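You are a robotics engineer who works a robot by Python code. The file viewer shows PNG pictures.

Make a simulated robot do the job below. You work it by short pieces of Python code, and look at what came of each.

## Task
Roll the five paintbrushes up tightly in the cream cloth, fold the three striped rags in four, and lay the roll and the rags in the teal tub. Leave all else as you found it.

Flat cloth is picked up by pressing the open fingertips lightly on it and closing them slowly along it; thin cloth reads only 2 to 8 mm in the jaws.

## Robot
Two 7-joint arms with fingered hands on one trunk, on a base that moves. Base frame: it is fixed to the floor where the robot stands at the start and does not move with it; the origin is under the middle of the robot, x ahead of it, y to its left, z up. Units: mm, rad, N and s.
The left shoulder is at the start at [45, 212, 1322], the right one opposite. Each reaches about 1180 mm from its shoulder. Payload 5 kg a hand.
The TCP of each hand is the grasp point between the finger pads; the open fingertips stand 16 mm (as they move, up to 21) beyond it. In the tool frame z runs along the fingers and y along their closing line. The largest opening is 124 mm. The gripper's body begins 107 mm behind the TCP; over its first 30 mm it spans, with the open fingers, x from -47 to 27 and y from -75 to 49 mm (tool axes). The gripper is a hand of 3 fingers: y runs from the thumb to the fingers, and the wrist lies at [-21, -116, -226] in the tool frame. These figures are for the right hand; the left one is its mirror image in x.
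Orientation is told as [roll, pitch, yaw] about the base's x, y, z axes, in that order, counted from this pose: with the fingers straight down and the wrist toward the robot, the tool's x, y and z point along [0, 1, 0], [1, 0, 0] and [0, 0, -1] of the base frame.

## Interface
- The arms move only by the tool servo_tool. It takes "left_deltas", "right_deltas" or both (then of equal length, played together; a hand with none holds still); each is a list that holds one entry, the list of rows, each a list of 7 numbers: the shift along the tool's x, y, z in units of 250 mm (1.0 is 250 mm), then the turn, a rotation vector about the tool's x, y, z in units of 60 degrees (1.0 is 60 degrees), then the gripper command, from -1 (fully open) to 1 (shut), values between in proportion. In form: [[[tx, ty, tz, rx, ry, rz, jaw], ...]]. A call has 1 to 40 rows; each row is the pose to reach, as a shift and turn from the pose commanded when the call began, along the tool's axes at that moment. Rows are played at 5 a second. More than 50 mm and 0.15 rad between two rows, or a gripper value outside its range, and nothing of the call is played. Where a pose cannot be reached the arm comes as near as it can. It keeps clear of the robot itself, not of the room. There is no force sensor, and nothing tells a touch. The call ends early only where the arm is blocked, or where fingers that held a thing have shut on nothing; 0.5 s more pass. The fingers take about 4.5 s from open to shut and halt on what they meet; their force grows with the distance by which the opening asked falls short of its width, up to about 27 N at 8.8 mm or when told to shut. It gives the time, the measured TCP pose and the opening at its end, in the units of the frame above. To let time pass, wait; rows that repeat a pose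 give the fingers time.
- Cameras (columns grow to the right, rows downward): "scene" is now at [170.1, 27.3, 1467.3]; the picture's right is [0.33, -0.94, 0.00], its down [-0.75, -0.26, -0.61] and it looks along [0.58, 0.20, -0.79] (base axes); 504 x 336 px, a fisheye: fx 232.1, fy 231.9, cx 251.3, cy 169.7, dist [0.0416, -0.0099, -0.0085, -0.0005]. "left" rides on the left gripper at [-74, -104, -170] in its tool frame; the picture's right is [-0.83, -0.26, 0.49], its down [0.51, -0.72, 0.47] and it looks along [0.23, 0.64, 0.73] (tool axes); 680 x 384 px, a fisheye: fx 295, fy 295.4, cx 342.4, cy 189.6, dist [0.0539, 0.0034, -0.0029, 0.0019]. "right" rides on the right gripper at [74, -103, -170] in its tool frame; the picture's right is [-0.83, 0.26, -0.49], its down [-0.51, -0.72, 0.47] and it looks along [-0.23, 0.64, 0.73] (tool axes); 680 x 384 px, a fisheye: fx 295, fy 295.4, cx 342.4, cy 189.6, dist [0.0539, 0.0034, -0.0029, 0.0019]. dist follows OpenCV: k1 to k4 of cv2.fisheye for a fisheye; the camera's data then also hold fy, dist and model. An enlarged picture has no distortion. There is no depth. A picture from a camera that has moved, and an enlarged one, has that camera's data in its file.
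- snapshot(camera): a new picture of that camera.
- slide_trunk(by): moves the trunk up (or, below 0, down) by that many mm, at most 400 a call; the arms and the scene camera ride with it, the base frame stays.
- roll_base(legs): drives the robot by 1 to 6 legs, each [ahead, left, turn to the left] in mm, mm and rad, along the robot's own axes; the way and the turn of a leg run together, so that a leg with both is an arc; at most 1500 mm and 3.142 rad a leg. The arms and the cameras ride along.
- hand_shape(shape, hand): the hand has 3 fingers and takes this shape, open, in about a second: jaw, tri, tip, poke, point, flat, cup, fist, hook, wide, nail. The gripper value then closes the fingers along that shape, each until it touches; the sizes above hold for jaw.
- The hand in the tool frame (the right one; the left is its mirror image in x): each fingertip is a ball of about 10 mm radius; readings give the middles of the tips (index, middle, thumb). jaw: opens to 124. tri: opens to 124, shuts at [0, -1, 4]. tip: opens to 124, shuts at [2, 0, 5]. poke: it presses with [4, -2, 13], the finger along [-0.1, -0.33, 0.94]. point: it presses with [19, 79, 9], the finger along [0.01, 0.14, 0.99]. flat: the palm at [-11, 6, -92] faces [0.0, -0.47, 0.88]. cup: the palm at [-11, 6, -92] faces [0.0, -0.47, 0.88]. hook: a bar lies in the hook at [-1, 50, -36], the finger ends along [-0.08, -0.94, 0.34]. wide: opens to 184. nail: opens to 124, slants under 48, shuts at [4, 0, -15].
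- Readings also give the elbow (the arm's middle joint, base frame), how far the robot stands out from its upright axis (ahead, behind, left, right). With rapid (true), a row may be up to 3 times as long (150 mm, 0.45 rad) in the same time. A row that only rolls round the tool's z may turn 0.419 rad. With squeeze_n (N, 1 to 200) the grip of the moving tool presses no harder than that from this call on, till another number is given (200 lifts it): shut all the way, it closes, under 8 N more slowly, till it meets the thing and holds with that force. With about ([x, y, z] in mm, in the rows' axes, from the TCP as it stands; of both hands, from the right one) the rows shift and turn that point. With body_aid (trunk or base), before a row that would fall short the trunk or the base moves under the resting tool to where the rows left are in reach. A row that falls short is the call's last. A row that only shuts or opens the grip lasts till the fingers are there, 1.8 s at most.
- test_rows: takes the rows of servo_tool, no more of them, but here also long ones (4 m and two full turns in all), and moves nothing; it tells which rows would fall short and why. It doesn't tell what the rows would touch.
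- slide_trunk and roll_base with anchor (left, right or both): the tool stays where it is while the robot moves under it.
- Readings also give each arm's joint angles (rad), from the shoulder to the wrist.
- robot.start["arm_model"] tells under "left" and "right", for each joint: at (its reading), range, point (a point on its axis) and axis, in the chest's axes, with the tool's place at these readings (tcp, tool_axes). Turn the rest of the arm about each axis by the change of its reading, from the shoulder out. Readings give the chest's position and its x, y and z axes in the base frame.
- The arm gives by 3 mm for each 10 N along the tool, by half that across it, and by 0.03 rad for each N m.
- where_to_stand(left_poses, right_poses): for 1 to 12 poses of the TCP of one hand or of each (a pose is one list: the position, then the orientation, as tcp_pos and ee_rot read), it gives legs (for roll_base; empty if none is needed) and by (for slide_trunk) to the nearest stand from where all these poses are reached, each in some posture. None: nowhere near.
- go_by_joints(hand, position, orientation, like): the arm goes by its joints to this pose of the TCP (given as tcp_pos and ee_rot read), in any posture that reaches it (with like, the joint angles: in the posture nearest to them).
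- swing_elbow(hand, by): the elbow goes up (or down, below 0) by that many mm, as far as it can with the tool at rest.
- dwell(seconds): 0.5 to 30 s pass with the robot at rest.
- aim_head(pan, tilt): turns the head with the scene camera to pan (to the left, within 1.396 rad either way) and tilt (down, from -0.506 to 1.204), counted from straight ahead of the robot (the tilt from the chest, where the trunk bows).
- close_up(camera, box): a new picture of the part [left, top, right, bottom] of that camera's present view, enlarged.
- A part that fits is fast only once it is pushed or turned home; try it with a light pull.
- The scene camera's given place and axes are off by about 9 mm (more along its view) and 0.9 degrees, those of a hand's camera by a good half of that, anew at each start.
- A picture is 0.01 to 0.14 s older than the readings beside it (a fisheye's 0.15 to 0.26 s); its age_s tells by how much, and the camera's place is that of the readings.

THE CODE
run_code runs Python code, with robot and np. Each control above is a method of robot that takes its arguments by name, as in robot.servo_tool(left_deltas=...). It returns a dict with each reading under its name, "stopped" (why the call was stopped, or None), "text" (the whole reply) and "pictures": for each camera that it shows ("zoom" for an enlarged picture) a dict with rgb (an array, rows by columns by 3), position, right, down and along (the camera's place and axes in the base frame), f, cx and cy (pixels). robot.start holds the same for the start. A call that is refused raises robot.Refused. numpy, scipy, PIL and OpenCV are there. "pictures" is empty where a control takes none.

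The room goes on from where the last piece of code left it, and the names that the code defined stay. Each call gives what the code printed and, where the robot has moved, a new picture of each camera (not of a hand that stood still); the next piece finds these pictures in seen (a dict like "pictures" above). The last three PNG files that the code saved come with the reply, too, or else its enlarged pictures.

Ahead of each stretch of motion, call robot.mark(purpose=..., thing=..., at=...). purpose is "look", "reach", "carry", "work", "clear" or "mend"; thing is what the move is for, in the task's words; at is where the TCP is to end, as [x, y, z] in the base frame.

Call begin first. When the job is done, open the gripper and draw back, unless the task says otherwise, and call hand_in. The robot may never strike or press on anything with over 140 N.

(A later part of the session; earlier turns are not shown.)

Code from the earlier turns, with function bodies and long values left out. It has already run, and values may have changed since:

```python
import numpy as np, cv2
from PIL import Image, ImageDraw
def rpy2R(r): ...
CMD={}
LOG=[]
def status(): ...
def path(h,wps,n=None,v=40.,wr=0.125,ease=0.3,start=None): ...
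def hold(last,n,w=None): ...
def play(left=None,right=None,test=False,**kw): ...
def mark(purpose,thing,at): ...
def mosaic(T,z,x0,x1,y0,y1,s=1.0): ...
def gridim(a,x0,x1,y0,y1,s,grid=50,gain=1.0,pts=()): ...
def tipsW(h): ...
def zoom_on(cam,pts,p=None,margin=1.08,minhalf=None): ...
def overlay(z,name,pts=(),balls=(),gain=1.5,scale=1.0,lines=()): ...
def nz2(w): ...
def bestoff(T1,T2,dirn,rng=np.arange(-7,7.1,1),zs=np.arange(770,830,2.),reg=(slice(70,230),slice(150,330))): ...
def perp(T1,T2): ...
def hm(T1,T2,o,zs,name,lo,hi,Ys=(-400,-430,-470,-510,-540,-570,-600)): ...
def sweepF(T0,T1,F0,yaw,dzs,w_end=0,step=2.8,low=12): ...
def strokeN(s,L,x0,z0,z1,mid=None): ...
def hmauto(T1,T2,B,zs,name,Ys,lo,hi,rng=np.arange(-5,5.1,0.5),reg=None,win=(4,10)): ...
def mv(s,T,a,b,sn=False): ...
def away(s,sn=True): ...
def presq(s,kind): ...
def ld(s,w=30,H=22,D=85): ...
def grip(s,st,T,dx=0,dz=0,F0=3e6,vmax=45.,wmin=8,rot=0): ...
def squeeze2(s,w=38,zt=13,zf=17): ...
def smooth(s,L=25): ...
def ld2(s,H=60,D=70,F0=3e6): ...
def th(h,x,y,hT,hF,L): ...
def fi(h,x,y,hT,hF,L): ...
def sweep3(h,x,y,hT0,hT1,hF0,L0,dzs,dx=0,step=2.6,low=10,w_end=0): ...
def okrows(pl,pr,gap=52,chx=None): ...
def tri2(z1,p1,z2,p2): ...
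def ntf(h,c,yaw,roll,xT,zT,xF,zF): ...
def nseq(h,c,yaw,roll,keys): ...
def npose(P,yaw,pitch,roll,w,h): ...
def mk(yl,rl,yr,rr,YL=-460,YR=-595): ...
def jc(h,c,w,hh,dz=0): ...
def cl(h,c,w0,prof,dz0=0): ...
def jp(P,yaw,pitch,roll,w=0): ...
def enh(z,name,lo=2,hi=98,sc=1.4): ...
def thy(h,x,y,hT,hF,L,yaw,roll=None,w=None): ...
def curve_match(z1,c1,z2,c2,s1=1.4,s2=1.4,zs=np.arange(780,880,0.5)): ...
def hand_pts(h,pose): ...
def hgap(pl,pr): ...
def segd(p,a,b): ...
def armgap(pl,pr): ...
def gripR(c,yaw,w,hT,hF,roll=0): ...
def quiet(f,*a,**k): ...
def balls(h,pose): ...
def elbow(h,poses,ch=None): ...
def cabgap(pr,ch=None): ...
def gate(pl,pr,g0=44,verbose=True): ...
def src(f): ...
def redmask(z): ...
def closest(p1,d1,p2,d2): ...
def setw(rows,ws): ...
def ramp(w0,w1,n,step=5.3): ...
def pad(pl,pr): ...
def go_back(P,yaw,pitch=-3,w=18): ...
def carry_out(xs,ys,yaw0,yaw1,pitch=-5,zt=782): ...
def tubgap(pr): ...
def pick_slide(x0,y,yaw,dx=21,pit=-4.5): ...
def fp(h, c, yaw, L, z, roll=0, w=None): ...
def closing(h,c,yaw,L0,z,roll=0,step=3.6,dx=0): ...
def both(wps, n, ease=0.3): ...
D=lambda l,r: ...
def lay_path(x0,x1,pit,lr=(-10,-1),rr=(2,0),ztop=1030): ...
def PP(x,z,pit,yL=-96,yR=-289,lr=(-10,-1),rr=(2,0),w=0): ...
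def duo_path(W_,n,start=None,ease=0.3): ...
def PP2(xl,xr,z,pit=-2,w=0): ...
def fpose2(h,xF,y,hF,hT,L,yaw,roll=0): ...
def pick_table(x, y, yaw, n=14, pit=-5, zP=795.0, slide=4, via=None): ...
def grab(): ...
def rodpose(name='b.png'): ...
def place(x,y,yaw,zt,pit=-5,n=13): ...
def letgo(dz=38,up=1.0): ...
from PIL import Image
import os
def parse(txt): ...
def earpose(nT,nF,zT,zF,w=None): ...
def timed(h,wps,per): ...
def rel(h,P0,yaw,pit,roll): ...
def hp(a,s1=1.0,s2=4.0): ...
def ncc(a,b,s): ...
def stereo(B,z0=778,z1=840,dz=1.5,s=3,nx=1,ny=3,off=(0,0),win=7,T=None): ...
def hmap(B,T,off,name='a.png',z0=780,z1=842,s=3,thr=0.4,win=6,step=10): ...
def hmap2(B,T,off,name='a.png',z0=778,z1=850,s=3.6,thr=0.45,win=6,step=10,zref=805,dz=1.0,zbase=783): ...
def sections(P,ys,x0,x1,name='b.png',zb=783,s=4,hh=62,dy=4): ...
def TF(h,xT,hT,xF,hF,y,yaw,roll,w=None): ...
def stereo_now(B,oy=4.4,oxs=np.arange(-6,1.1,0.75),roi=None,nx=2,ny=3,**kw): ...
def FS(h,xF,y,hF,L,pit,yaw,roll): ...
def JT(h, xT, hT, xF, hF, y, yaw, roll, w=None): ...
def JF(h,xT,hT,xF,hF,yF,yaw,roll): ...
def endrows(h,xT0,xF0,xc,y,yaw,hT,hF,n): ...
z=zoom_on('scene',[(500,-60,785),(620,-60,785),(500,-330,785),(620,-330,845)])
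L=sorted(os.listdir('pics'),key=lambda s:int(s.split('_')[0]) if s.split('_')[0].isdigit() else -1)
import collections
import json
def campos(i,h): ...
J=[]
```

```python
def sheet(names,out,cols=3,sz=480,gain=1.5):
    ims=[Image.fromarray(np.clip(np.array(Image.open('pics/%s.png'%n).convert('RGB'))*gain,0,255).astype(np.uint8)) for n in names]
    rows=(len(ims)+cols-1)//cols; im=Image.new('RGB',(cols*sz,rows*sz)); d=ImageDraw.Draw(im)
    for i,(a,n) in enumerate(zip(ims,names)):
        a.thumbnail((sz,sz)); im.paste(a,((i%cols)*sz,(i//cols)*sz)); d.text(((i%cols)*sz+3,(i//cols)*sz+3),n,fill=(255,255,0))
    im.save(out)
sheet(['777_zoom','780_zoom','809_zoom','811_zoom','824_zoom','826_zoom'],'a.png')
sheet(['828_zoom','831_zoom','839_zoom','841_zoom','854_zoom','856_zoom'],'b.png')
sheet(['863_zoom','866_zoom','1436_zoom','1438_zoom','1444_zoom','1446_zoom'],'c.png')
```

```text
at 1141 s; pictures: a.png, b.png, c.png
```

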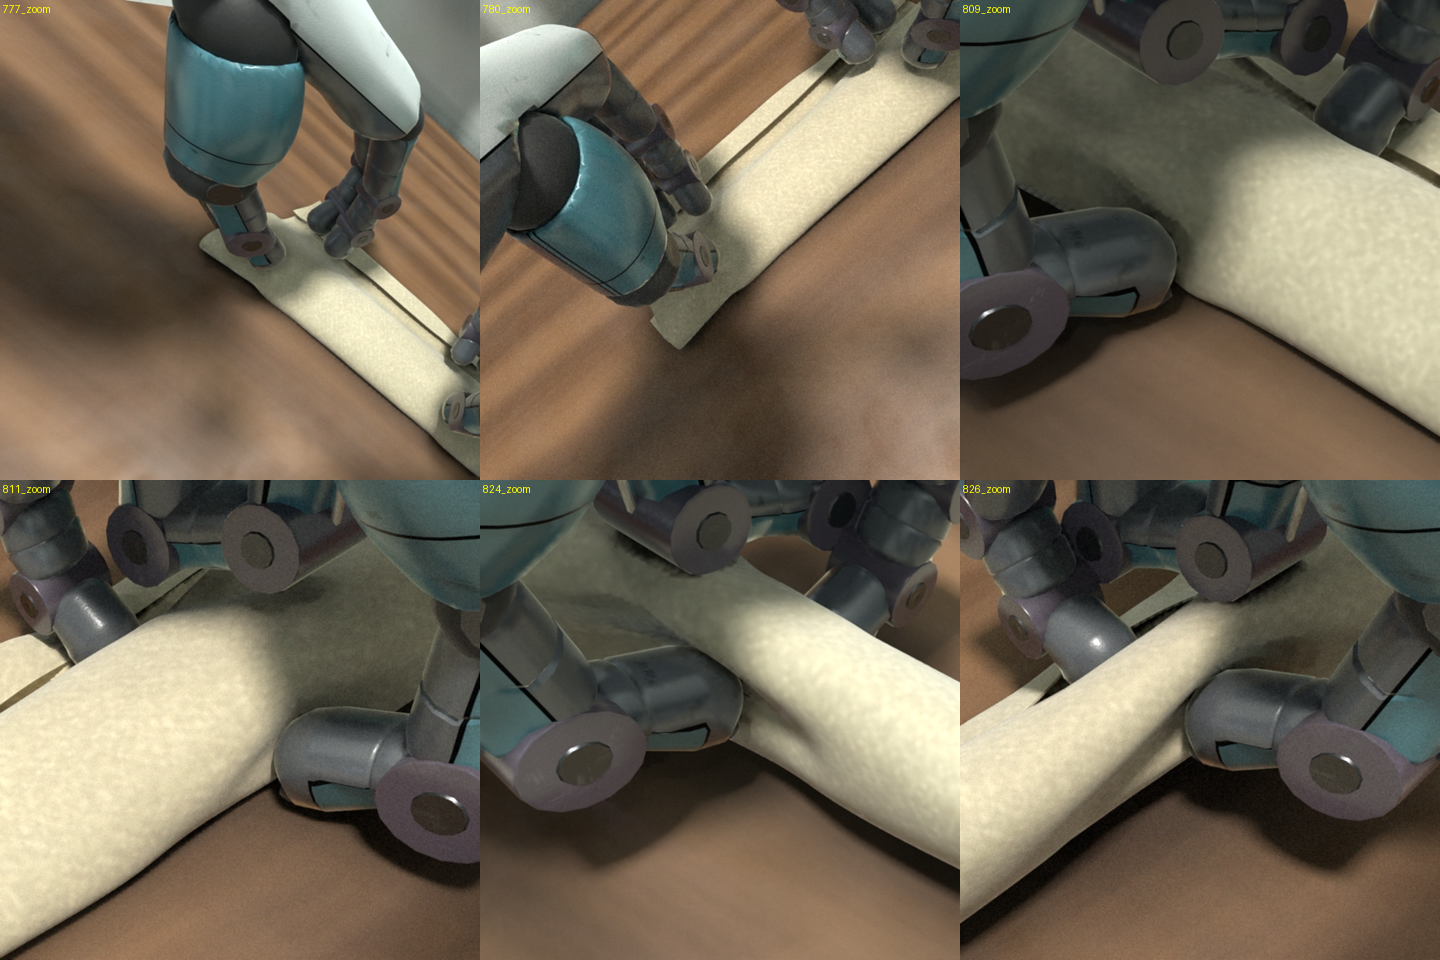

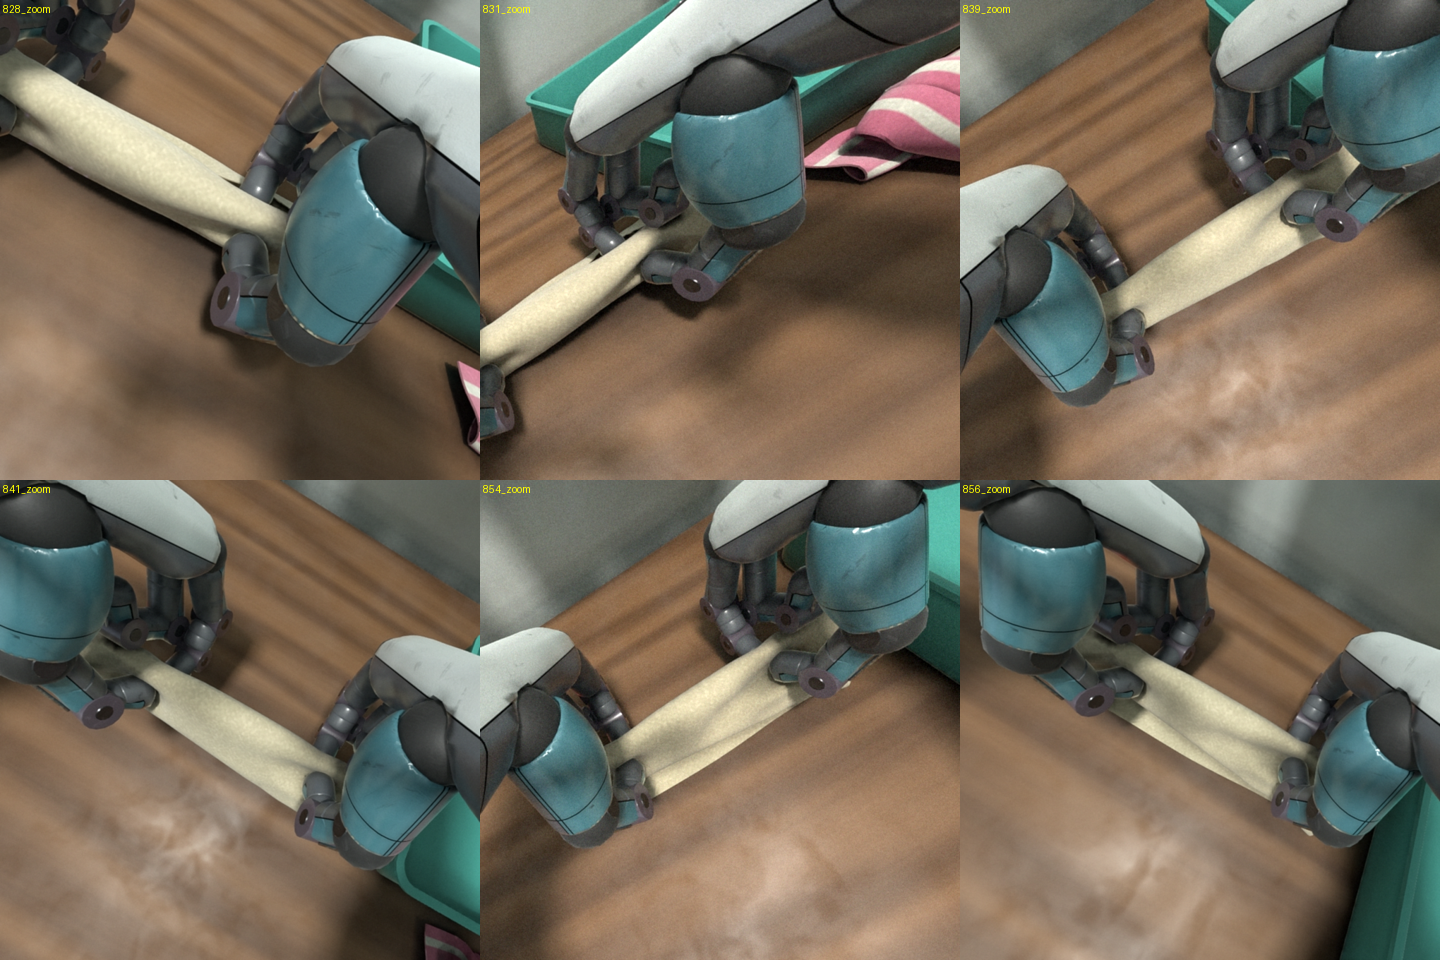

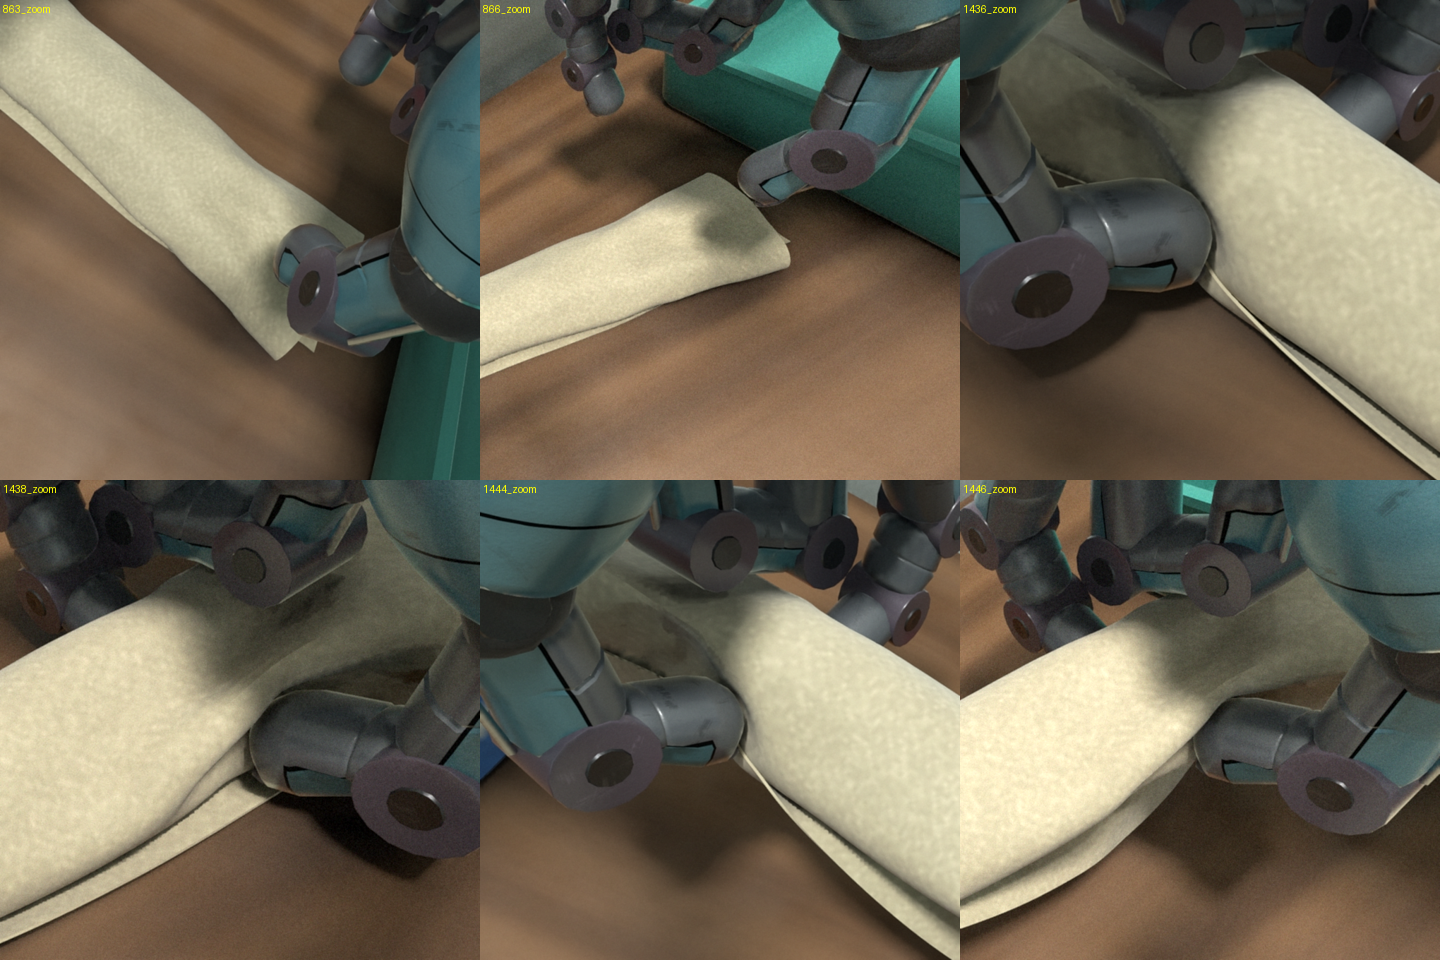

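```python
def Pof(h): 
    p_,R_,_=CMD[h]; return p_+R_@np.array([0,0,4.4])
PL=Pof('left'); PR=Pof('right'); print(PL,PR)
pl=[jp(PL+d,-1,1,0,w) for d,w in (((-1,0,-7),0),((-2,0,-16),0),((-2,0,-23),0),((-2,0,-26),0),((-2,0,-26),6),((-2,0,-25),11.5),((-2,0,-22),17),((-2,0,-15),22.5),((-2,-1,-5),28))]
pr=[jp(PR+d,3,0.5,0,w) for d,w in (((-1,0,-7),0),((-2,0,-16),0),((-2,0,-23),0),((-2,0,-26),0),((-2,0,-26),6),((-2,0,-25),11.5),((-2,0,-22),17),((-2,0,-15),22.5),((-2,1,-5),28))]
pl+=path('left',[JT('left',532,62,598,62,-100,-6,-3),JT('left',522,56,610,55,-118,-10,-5)],n=7,start=pl[-1])
pr+=path('right',[JT('right',548,62,614,62,-288,7,3),JT('right',536,56,624,55,-270,11,5)],n=7,start=pr[-1])
if gate(pl,pr):
    mark('mend','roll',tuple(pr[-1][0]))
    play(pl,pr); status()
    B=(470,640,-345,-45)
    T,Pc=stereo_now(B,oy=4.8,oxs=np.arange(-4.0,0.6,0.5),s=3.4); sections(Pc,[-90,-125,-150,-190,-230,-255,-280,-305],500,620)
    gridim(mosaic(T[1],800,*B,s=3.4),*B,3.4,grid=10,gain=1.4).save('c.png')
```

```text
[567.  -83.  824.3] [ 584.  -305.   828.7]
left err 0.1 margin [1.55, 0.92, 0.78, 0.48, 2.44, 0.51, 1.18] elbowY 366.0 wristY -61.0 max dw 9.0
right err 0.1 margin [1.72, 1.21, 1.9, 0.52, 2.17, 0.88, 2.44] elbowY -551.0 wristY -335.0 max dw 8.3
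camgap 75 | hgap 75 arm 182 cab 200 -> True
left W [ 566.  -117.4  841. ] ypr [-9.8  0.3 -4.9] w 52.9 | cmd-meas [ 0.1 -0.3 -2.1] [-0.   0.4 -0.2] elbow [ 499.  370. 1169.] q [1.42, 0.54, -1.77, 2.01, 0.41, -1.34, 1.74]
right W [ 580.6 -270.   842.5] ypr [11.   0.7  5. ] w 45.4 | cmd-meas [-0.5 -0.4 -0. ] [ 0. -0.  0.] elbow [  93. -548. 1038.] q [0.63, 0.83, -0.67, 1.97, 0.7, -1.07, 0.45]
t 1145.3 stopped None trunk [-528.0, 35.0]
[[453.0, -155.0, 1020.0], [470.0, -229.0, 1018.0]]
[(0.574, -4.0), (0.705, -3.5), (0.858, -3.0), (0.833, -2.5), (0.67, -2.0), (0.538, -1.5), (0.476, -1.0), (0.44, -0.5), (0.418, 0.0), (0.405, 0.5)]
at 1146 s; pictures: scene, right, left, a.png, b.png, c.png
```

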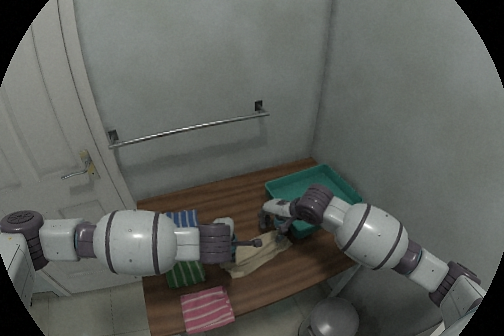

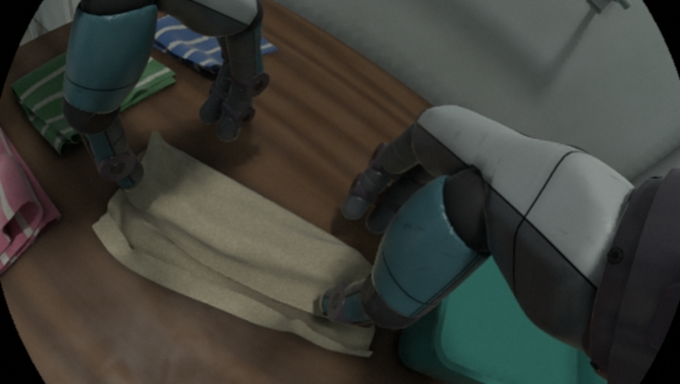

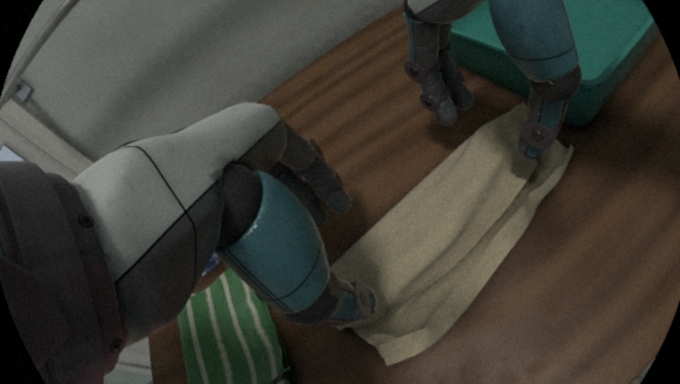

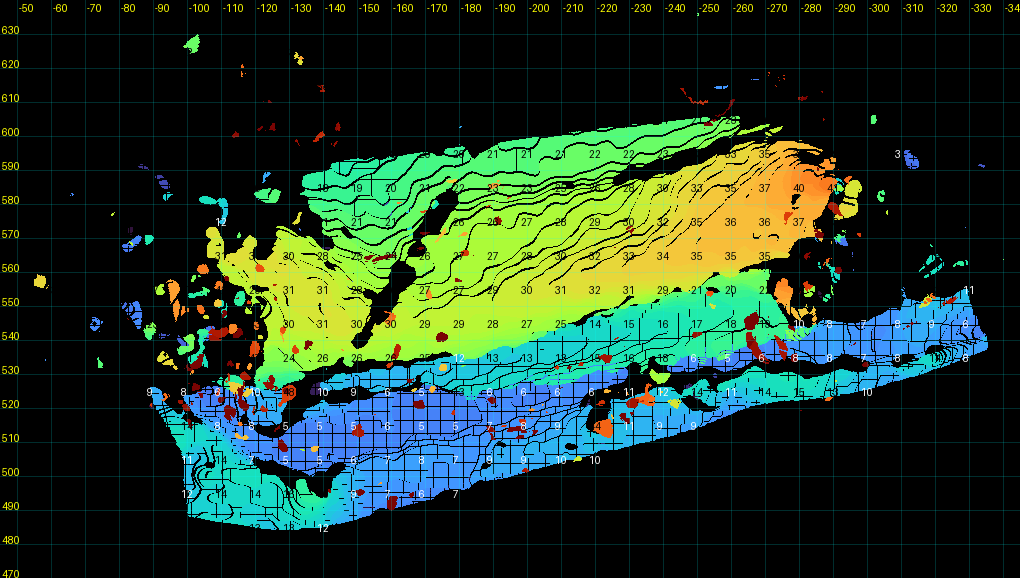

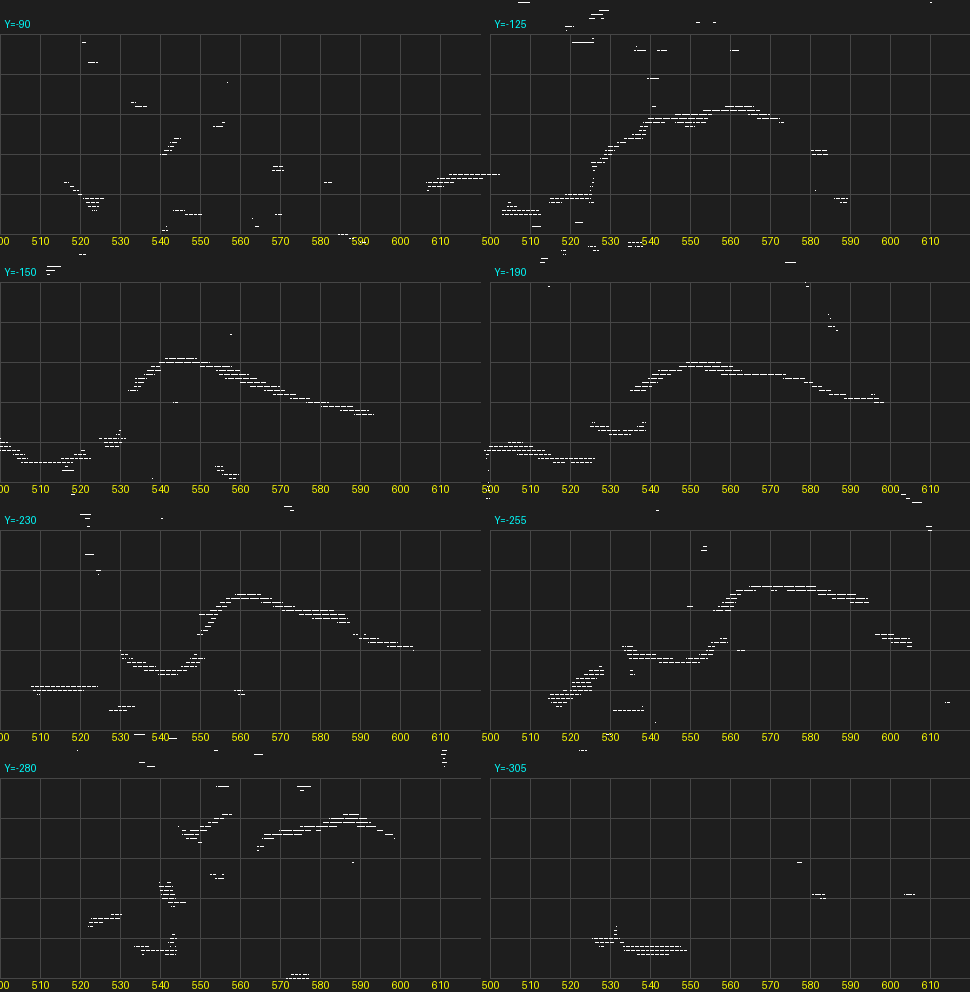

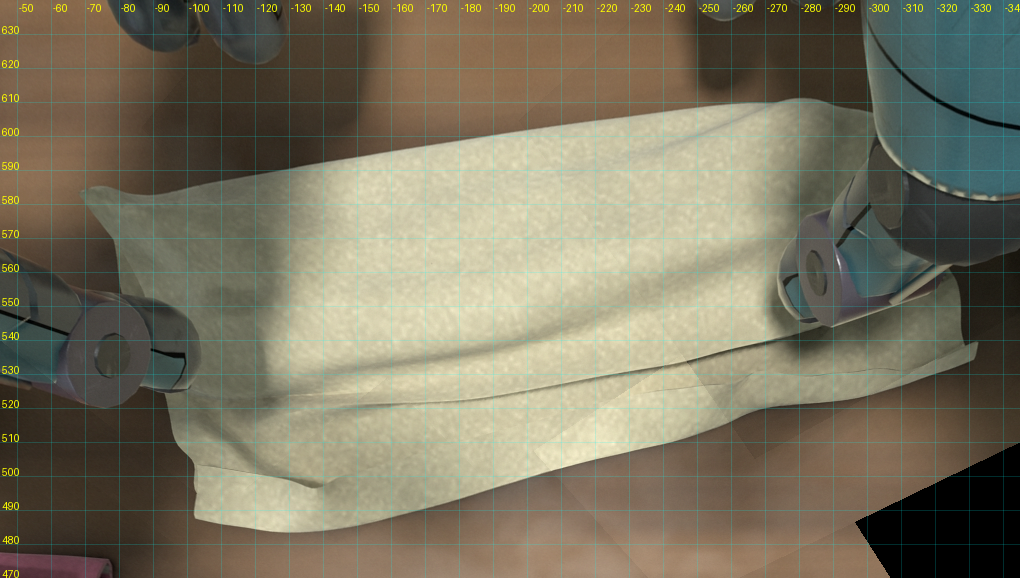

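```python
sl=[(525,52,605,52),(521,48,607,47),(517,42,608,40),(513,35,609,32),(510,27,610,25),(508,19,610,19),(507,13,610,16),(507,10.3,610,16)]+[(507-3.4*k,10.3,610-1.0*k,16) for k in range(1,9)]
sr=[(542,52,614,52),(538,48,616,47),(534,42,618,40),(530,35,619,32),(526,27,620,25),(522,19,621,19),(519,13,622,16),(518,9.6,622,16)]+[(518-4.6*k,9.6,622-0.6*k,16) for k in range(1,9)]
yls=np.r_[np.linspace(-126,-140,6),np.full(10,-140)]; yrs=np.r_[np.linspace(-259,-234,6),np.full(10,-234)]
pl=[JF('left',*q,y,-10,-5-min(i,5)) for i,(q,y) in enumerate(zip(sl,yls))]; pr=[JF('right',*q,y,10,5+0.6*min(i,5)) for i,(q,y) in enumerate(zip(sr,yrs))]
if gate(pl,pr):
    mark('mend','roll',tuple(pr[-1][0]))
    play(pl,pr); status(); print(tipsW('left')); print(tipsW('right'))
    B=(450,630,-345,-45)
    T,Pc=stereo_now(B,oy=4.5,oxs=np.arange(-4.5,0.1,0.5),s=3.4); sections(Pc,[-140,-155,-170,-185,-200,-215,-230,-300],490,610)
    gridim(mosaic(T[1],798,*B,s=3.4),*B,3.4,grid=10,gain=1.4).save('c.png')
```

```text
left err 0.2 margin [1.55, 0.94, 0.77, 0.51, 2.46, 0.68, 1.16] elbowY 370.0 wristY -58.0 max dw 8.1
right err 0.2 margin [1.65, 1.19, 1.88, 0.51, 2.19, 0.93, 2.5] elbowY -546.0 wristY -326.0 max dw 16.5
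camgap 59 | hgap 58 arm 167 cab 182 -> True
left W [ 540.3 -128.5  798.6] ypr [ -9.9  -2.5 -10. ] w 102.1 | cmd-meas [ 0.6  0.  -2.1] [-0.  -0.1 -0.1] elbow [ 476.  378. 1127.] q [1.31, 0.55, -1.78, 2.0, 0.22, -1.27, 1.83]
right W [ 548.7 -246.2  799.7] ypr [10.1 -2.5  8. ] w 115.2 | cmd-meas [ 0.4 -0.5  0.1] [ 0.  -0.1 -0.1] elbow [  50. -540. 1020.] q [0.49, 0.82, -0.65, 2.0, 0.61, -0.94, 0.5]
t 1149.2 stopped None trunk [-528.0, 35.0]
[[ 600.  -148.5  798.3]
 [ 604.1 -125.5  794.2]
 [ 477.2 -117.6  792.8]]
[[ 613.7 -224.8  799.3]
 [ 619.5 -249.1  795.3]
 [ 476.5 -258.8  794.8]]
[[422.0, -149.0, 976.0], [431.0, -214.0, 973.0]]
[(0.464, -4.5), (0.523, -4.0), (0.658, -3.5), (0.801, -3.0), (0.775, -2.5), (0.628, -2.0), (0.523, -1.5), (0.46, -1.0), (0.43, -0.5), (0.421, 0.0)]
at 1149 s; pictures: scene, right, left, a.png, b.png, c.png
```

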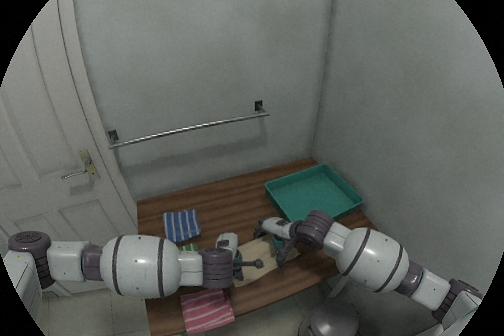

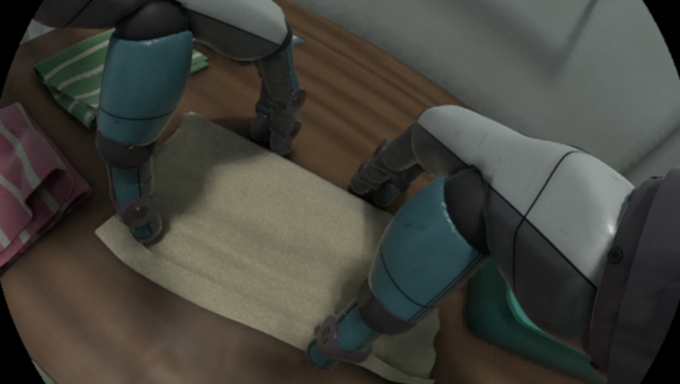

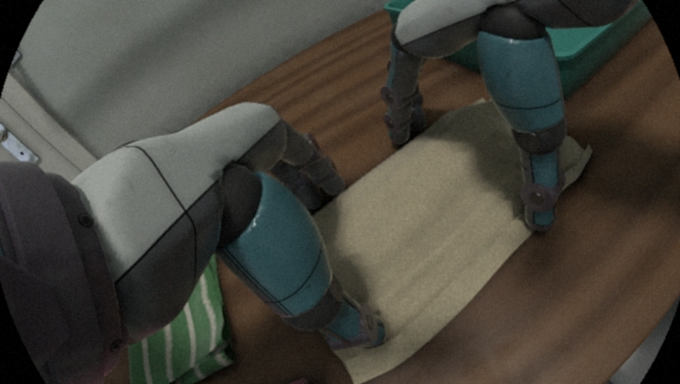

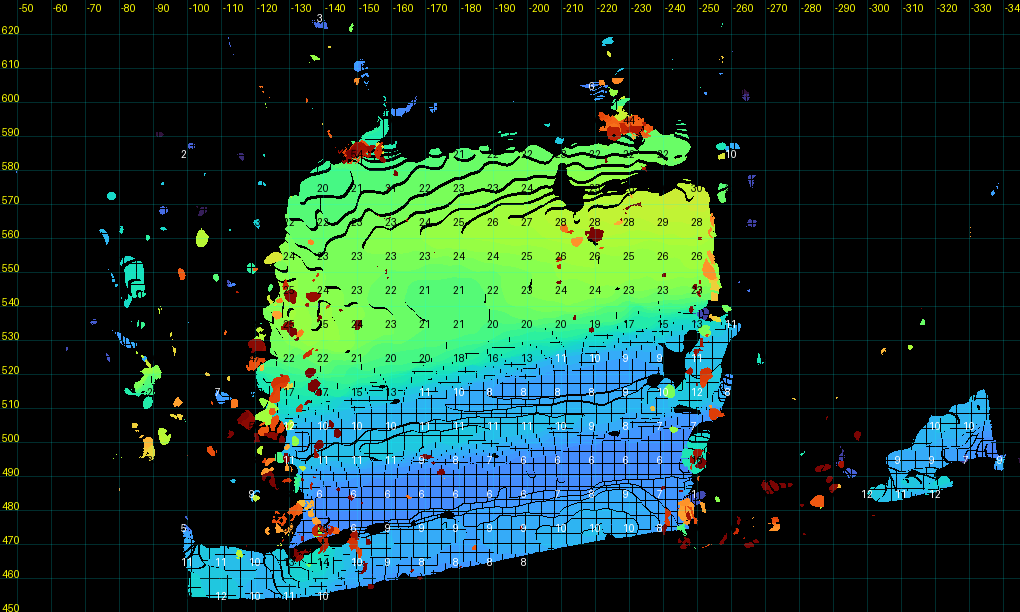

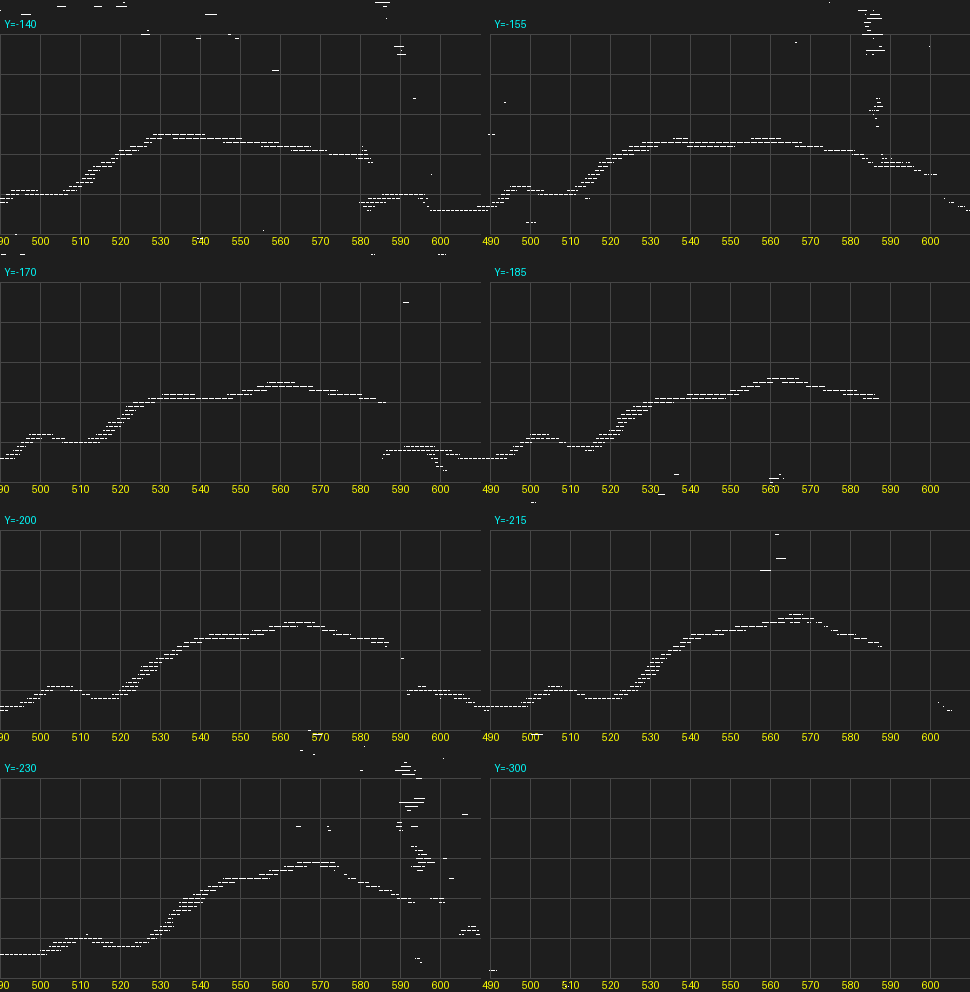

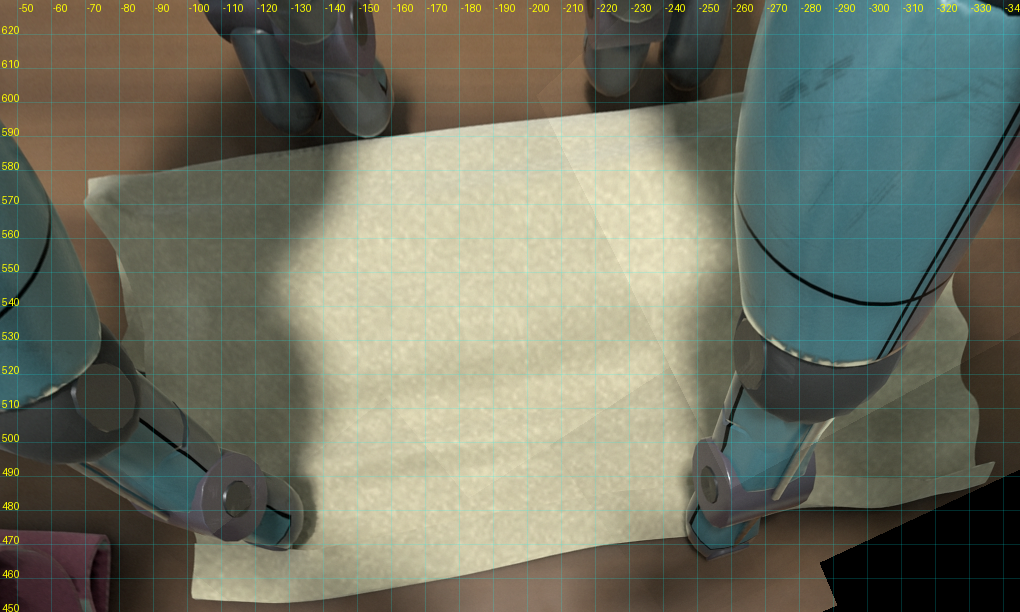

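```python
def seqs(x0T,x1T,x0F,n=7):
    s=[(x0T+1,15,x0F,16)]
    for k in range(1,n+1):
        f=k/n; s.append((x0T+1+(x1T-x0T-1)*f,15+6*np.sin(np.pi*min(1,f*1.0))-1*f,x0F-2*f,16-2*f))
    return s
sl=seqs(479.8,509,602,6); sr=seqs(481,527,617,8)
sl=hold(sl[0],0)+sl; sl=[sl[0]]*2+sl
for k in range(1,7):
    f=k/6; sl.append((509+5*f,14,600-22*f,14+5*f*f)); sr.append((527+4*f,14,615-20*f,14+5*f*f))
pl=[JF('left',*q,-140,-8,-9) for q in sl]; pr=[JF('right',*q,-234-min(i,8)*1.5,11,7) for i,q in enumerate(sr)]
pl+=hold(pl[-1],1); pr+=hold(pr[-1],1)
print(len(pl),len(pr),pl[-1][2],pr[-1][2])
if gate(pl,pr):
    mark('mend','roll',tuple(pr[-1][0]))
    play(pl,pr,squeeze_n=8); status(); print(tipsW('left')); print(tipsW('right'))
    B=(450,630,-345,-45)
    T,Pc=stereo_now(B,oy=4.0,oxs=np.arange(-4.5,0.1,0.5),s=3.4); sections(Pc,[-150,-165,-180,-195,-210,-225,-240,-300],490,610)
    gridim(mosaic(T[1],798,*B,s=3.4),*B,3.4,grid=10,gain=1.4).save('c.png')
```

```text
16 16 44.822087829630945 45.38931146572524
left err 0.2 margin [1.63, 0.92, 0.78, 0.52, 2.49, 0.68, 1.15] elbowY 365.0 wristY -62.0 max dw 5.2
right err 0.2 margin [1.66, 1.2, 1.88, 0.52, 2.18, 0.95, 2.52] elbowY -541.0 wristY -326.0 max dw 6.0
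camgap 54 | hgap 54 arm 162 cab 185 -> True
left W [ 546.1 -134.3  802.3] ypr [-7.8 -4.2 -8.9] w 41.1 | cmd-meas [-0.3 -0.4 -2.5] [-0.2 -0.2 -0.2] elbow [ 480.  363. 1128.] q [1.32, 0.51, -1.79, 1.99, 0.21, -1.33, 1.86]
right W [ 563.3 -252.3  803.7] ypr [11.  -4.3  7.1] w 42.3 | cmd-meas [-0.5 -0.5 -0.2] [-0.1 -0.1 -0. ] elbow [  56. -542. 1023.] q [0.51, 0.83, -0.67, 1.98, 0.61, -0.9, 0.48]
t 1152.9 stopped None trunk [-528.0, 35.0]
[[ 573.7 -147.5  801.4]
 [ 577.4 -123.9  796.4]
 [ 516.7 -130.8  797.1]]
[[ 587.6 -239.3  803.1]
 [ 596.1 -260.9  800.5]
 [ 534.8 -257.3  798.1]]
[[422.0, -162.0, 976.0], [439.0, -220.0, 973.0]]
[(0.545, -4.5), (0.583, -4.0), (0.679, -3.5), (0.814, -3.0), (0.809, -2.5), (0.66, -2.0), (0.546, -1.5), (0.497, -1.0), (0.477, -0.5), (0.467, 0.0)]
at 1153 s; pictures: scene, right, left, a.png, b.png, c.png
```

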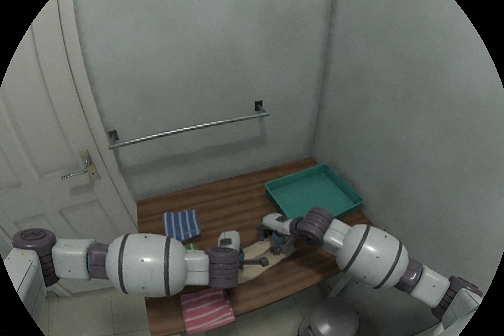

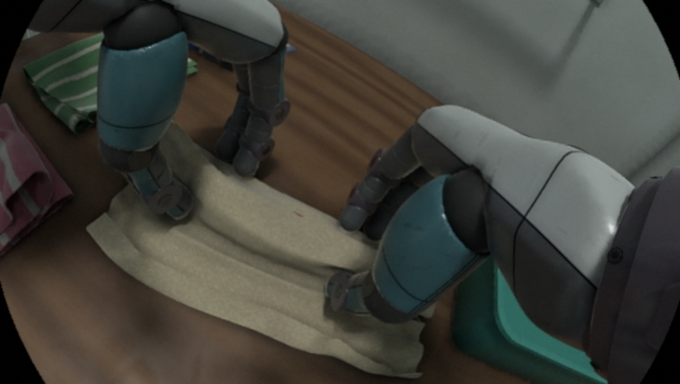

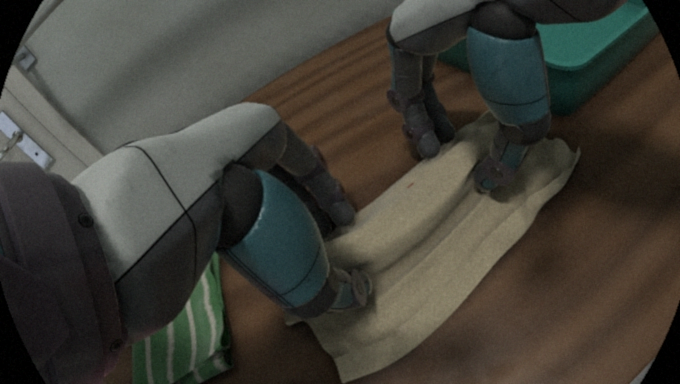

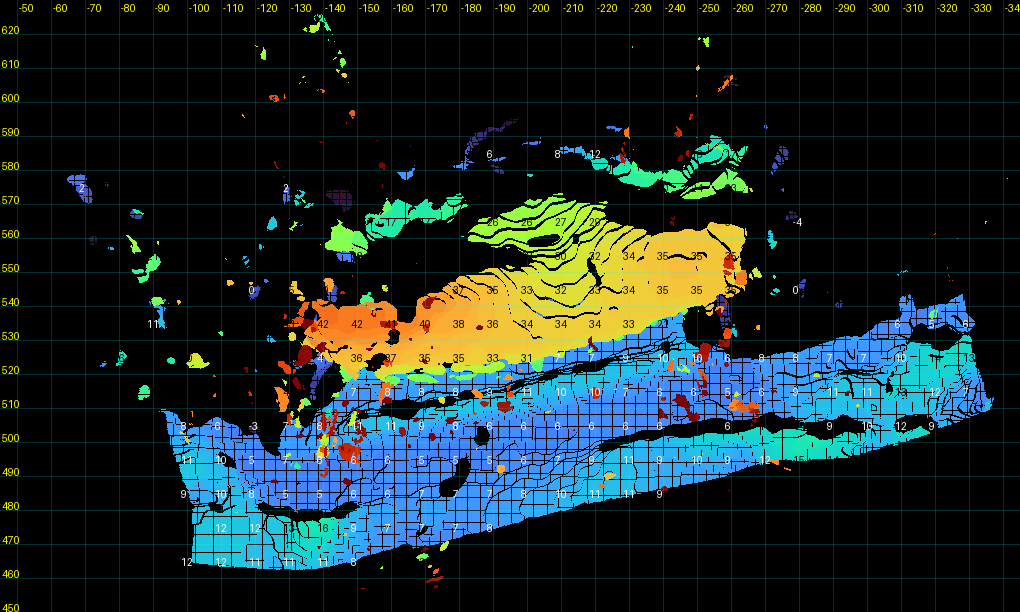

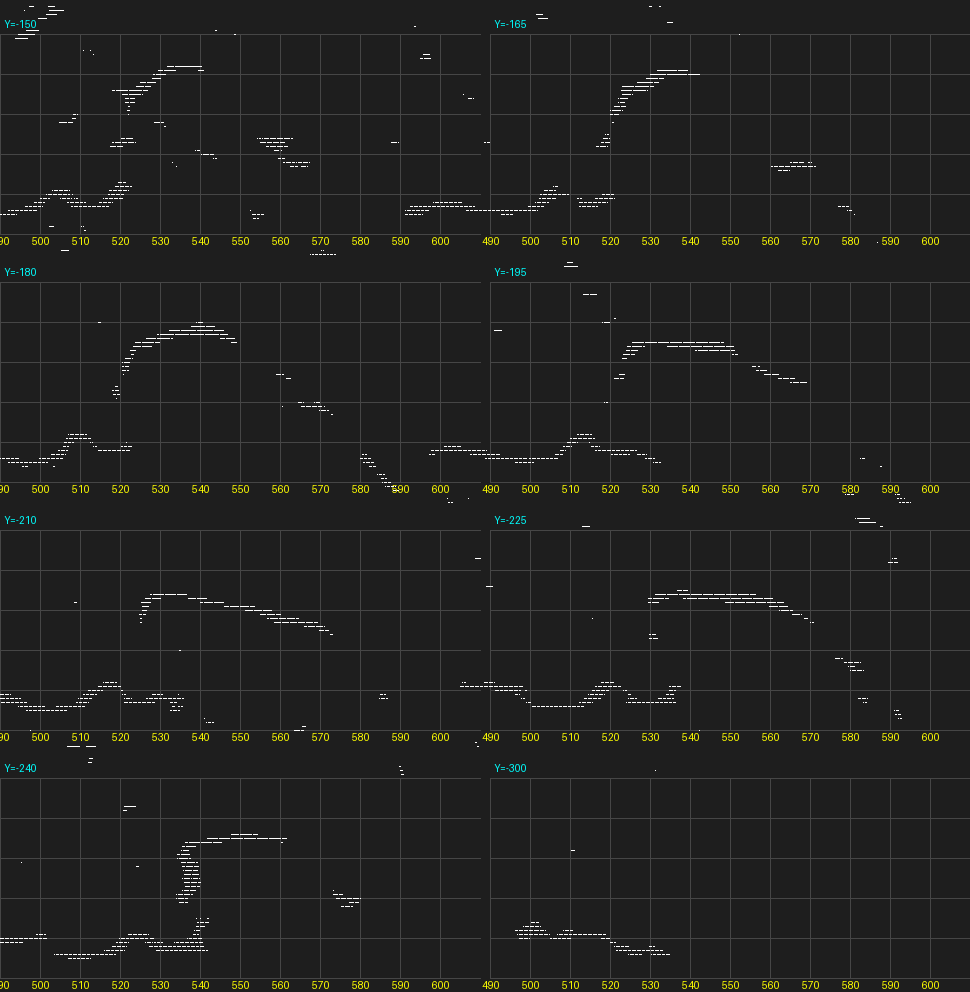

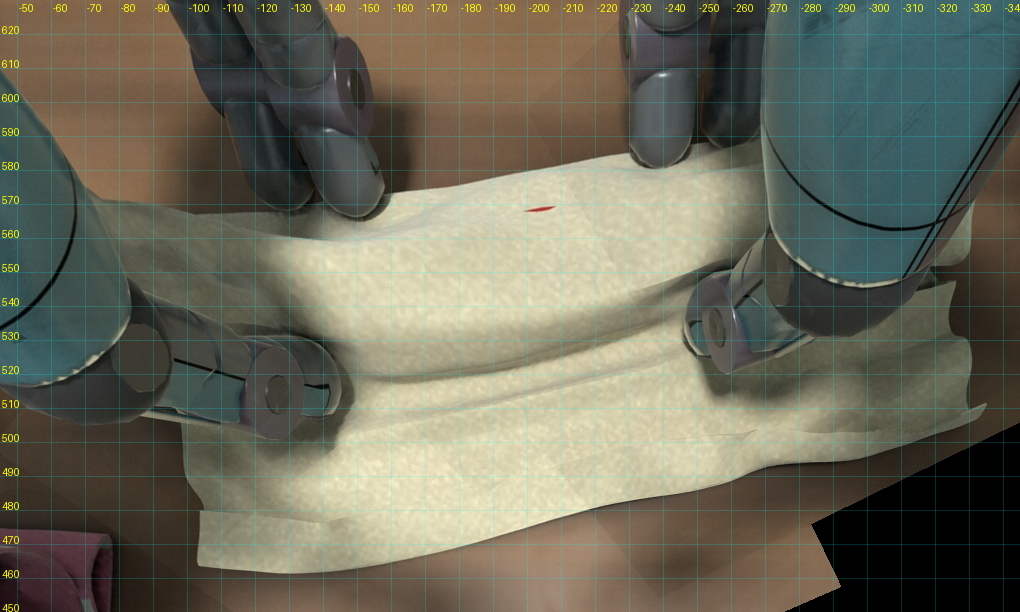

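```python
sl=[(509,16,578.5,18),(504,18,579,17),(499,17,579.5,16),(494,14,580,16),(492,10.4,580,16)]+[(492-4.3*k,10.4,580,16) for k in range(1,8)]
sr=[(526,16,595.5,18),(521,18,596,17),(516,17,596.5,16),(512,14,597,16),(510,9.8,597,16)]+[(510-4.3*k,9.8,597,16) for k in range(1,8)]
pl=[JF('left',*q,-140,-8,-9) for q in sl]; pr=[JF('right',*q,-246,11-0.3*i,7) for i,q in enumerate(sr)]
if gate(pl,pr):
    mark('work','roll',tuple(pr[-1][0]))
    play(pl,pr,squeeze_n=200); status(); print(tipsW('left')); print(tipsW('right'))
    B=(430,610,-345,-45)
    T,Pc=stereo_now(B,oy=3.6,oxs=np.arange(-4.5,-1,0.5),s=3.4); sections(Pc,[-150,-165,-180,-195,-210,-225,-240,-300],480,600)
    gridim(mosaic(T[1],798,*B,s=3.4),*B,3.4,grid=10,gain=1.4).save('c.png')
```

```text
left err 0.0 margin [1.64, 0.91, 0.76, 0.49, 2.54, 0.66, 1.13] elbowY 364.0 wristY -62.0 max dw 5.6
right err 0.0 margin [1.6, 1.22, 1.88, 0.48, 2.2, 1.0, 2.44] elbowY -543.0 wristY -324.0 max dw 5.5
camgap 57 | hgap 56 arm 164 cab 178 -> True
left W [ 520.8 -130.5  798.2] ypr [-7.9 -2.9 -8.8] w 91.3 | cmd-meas [ 0.  -0.5 -1.7] [-0.1  0.3 -0.1] elbow [ 476.  366. 1120.] q [1.3, 0.52, -1.8, 2.03, 0.2, -1.36, 1.87]
right W [ 538.4 -254.2  799.4] ypr [ 7.6 -3.1  7. ] w 98.0 | cmd-meas [-0.1 -0.3  0.5] [-0.1  0.1  0.1] elbow [  36. -543. 1021.] q [0.45, 0.84, -0.64, 2.03, 0.54, -0.94, 0.56]
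t 1156.0 stopped None trunk [-528.0, 35.0]
[[ 576.9 -147.7  797.5]
 [ 578.7 -124.7  793.7]
 [ 465.6 -123.8  791.8]]
[[ 592.7 -238.4  797.9]
 [ 596.5 -261.5  795.3]
 [ 472.8 -262.7  793. ]]
[[401.0, -159.0, 974.0], [420.0, -214.0, 971.0]]
[(0.626, -4.5), (0.733, -4.0), (0.73, -3.5), (0.643, -3.0), (0.546, -2.5), (0.481, -2.0), (0.453, -1.5)]
at 1157 s; pictures: scene, right, left, a.png, b.png, c.png
```

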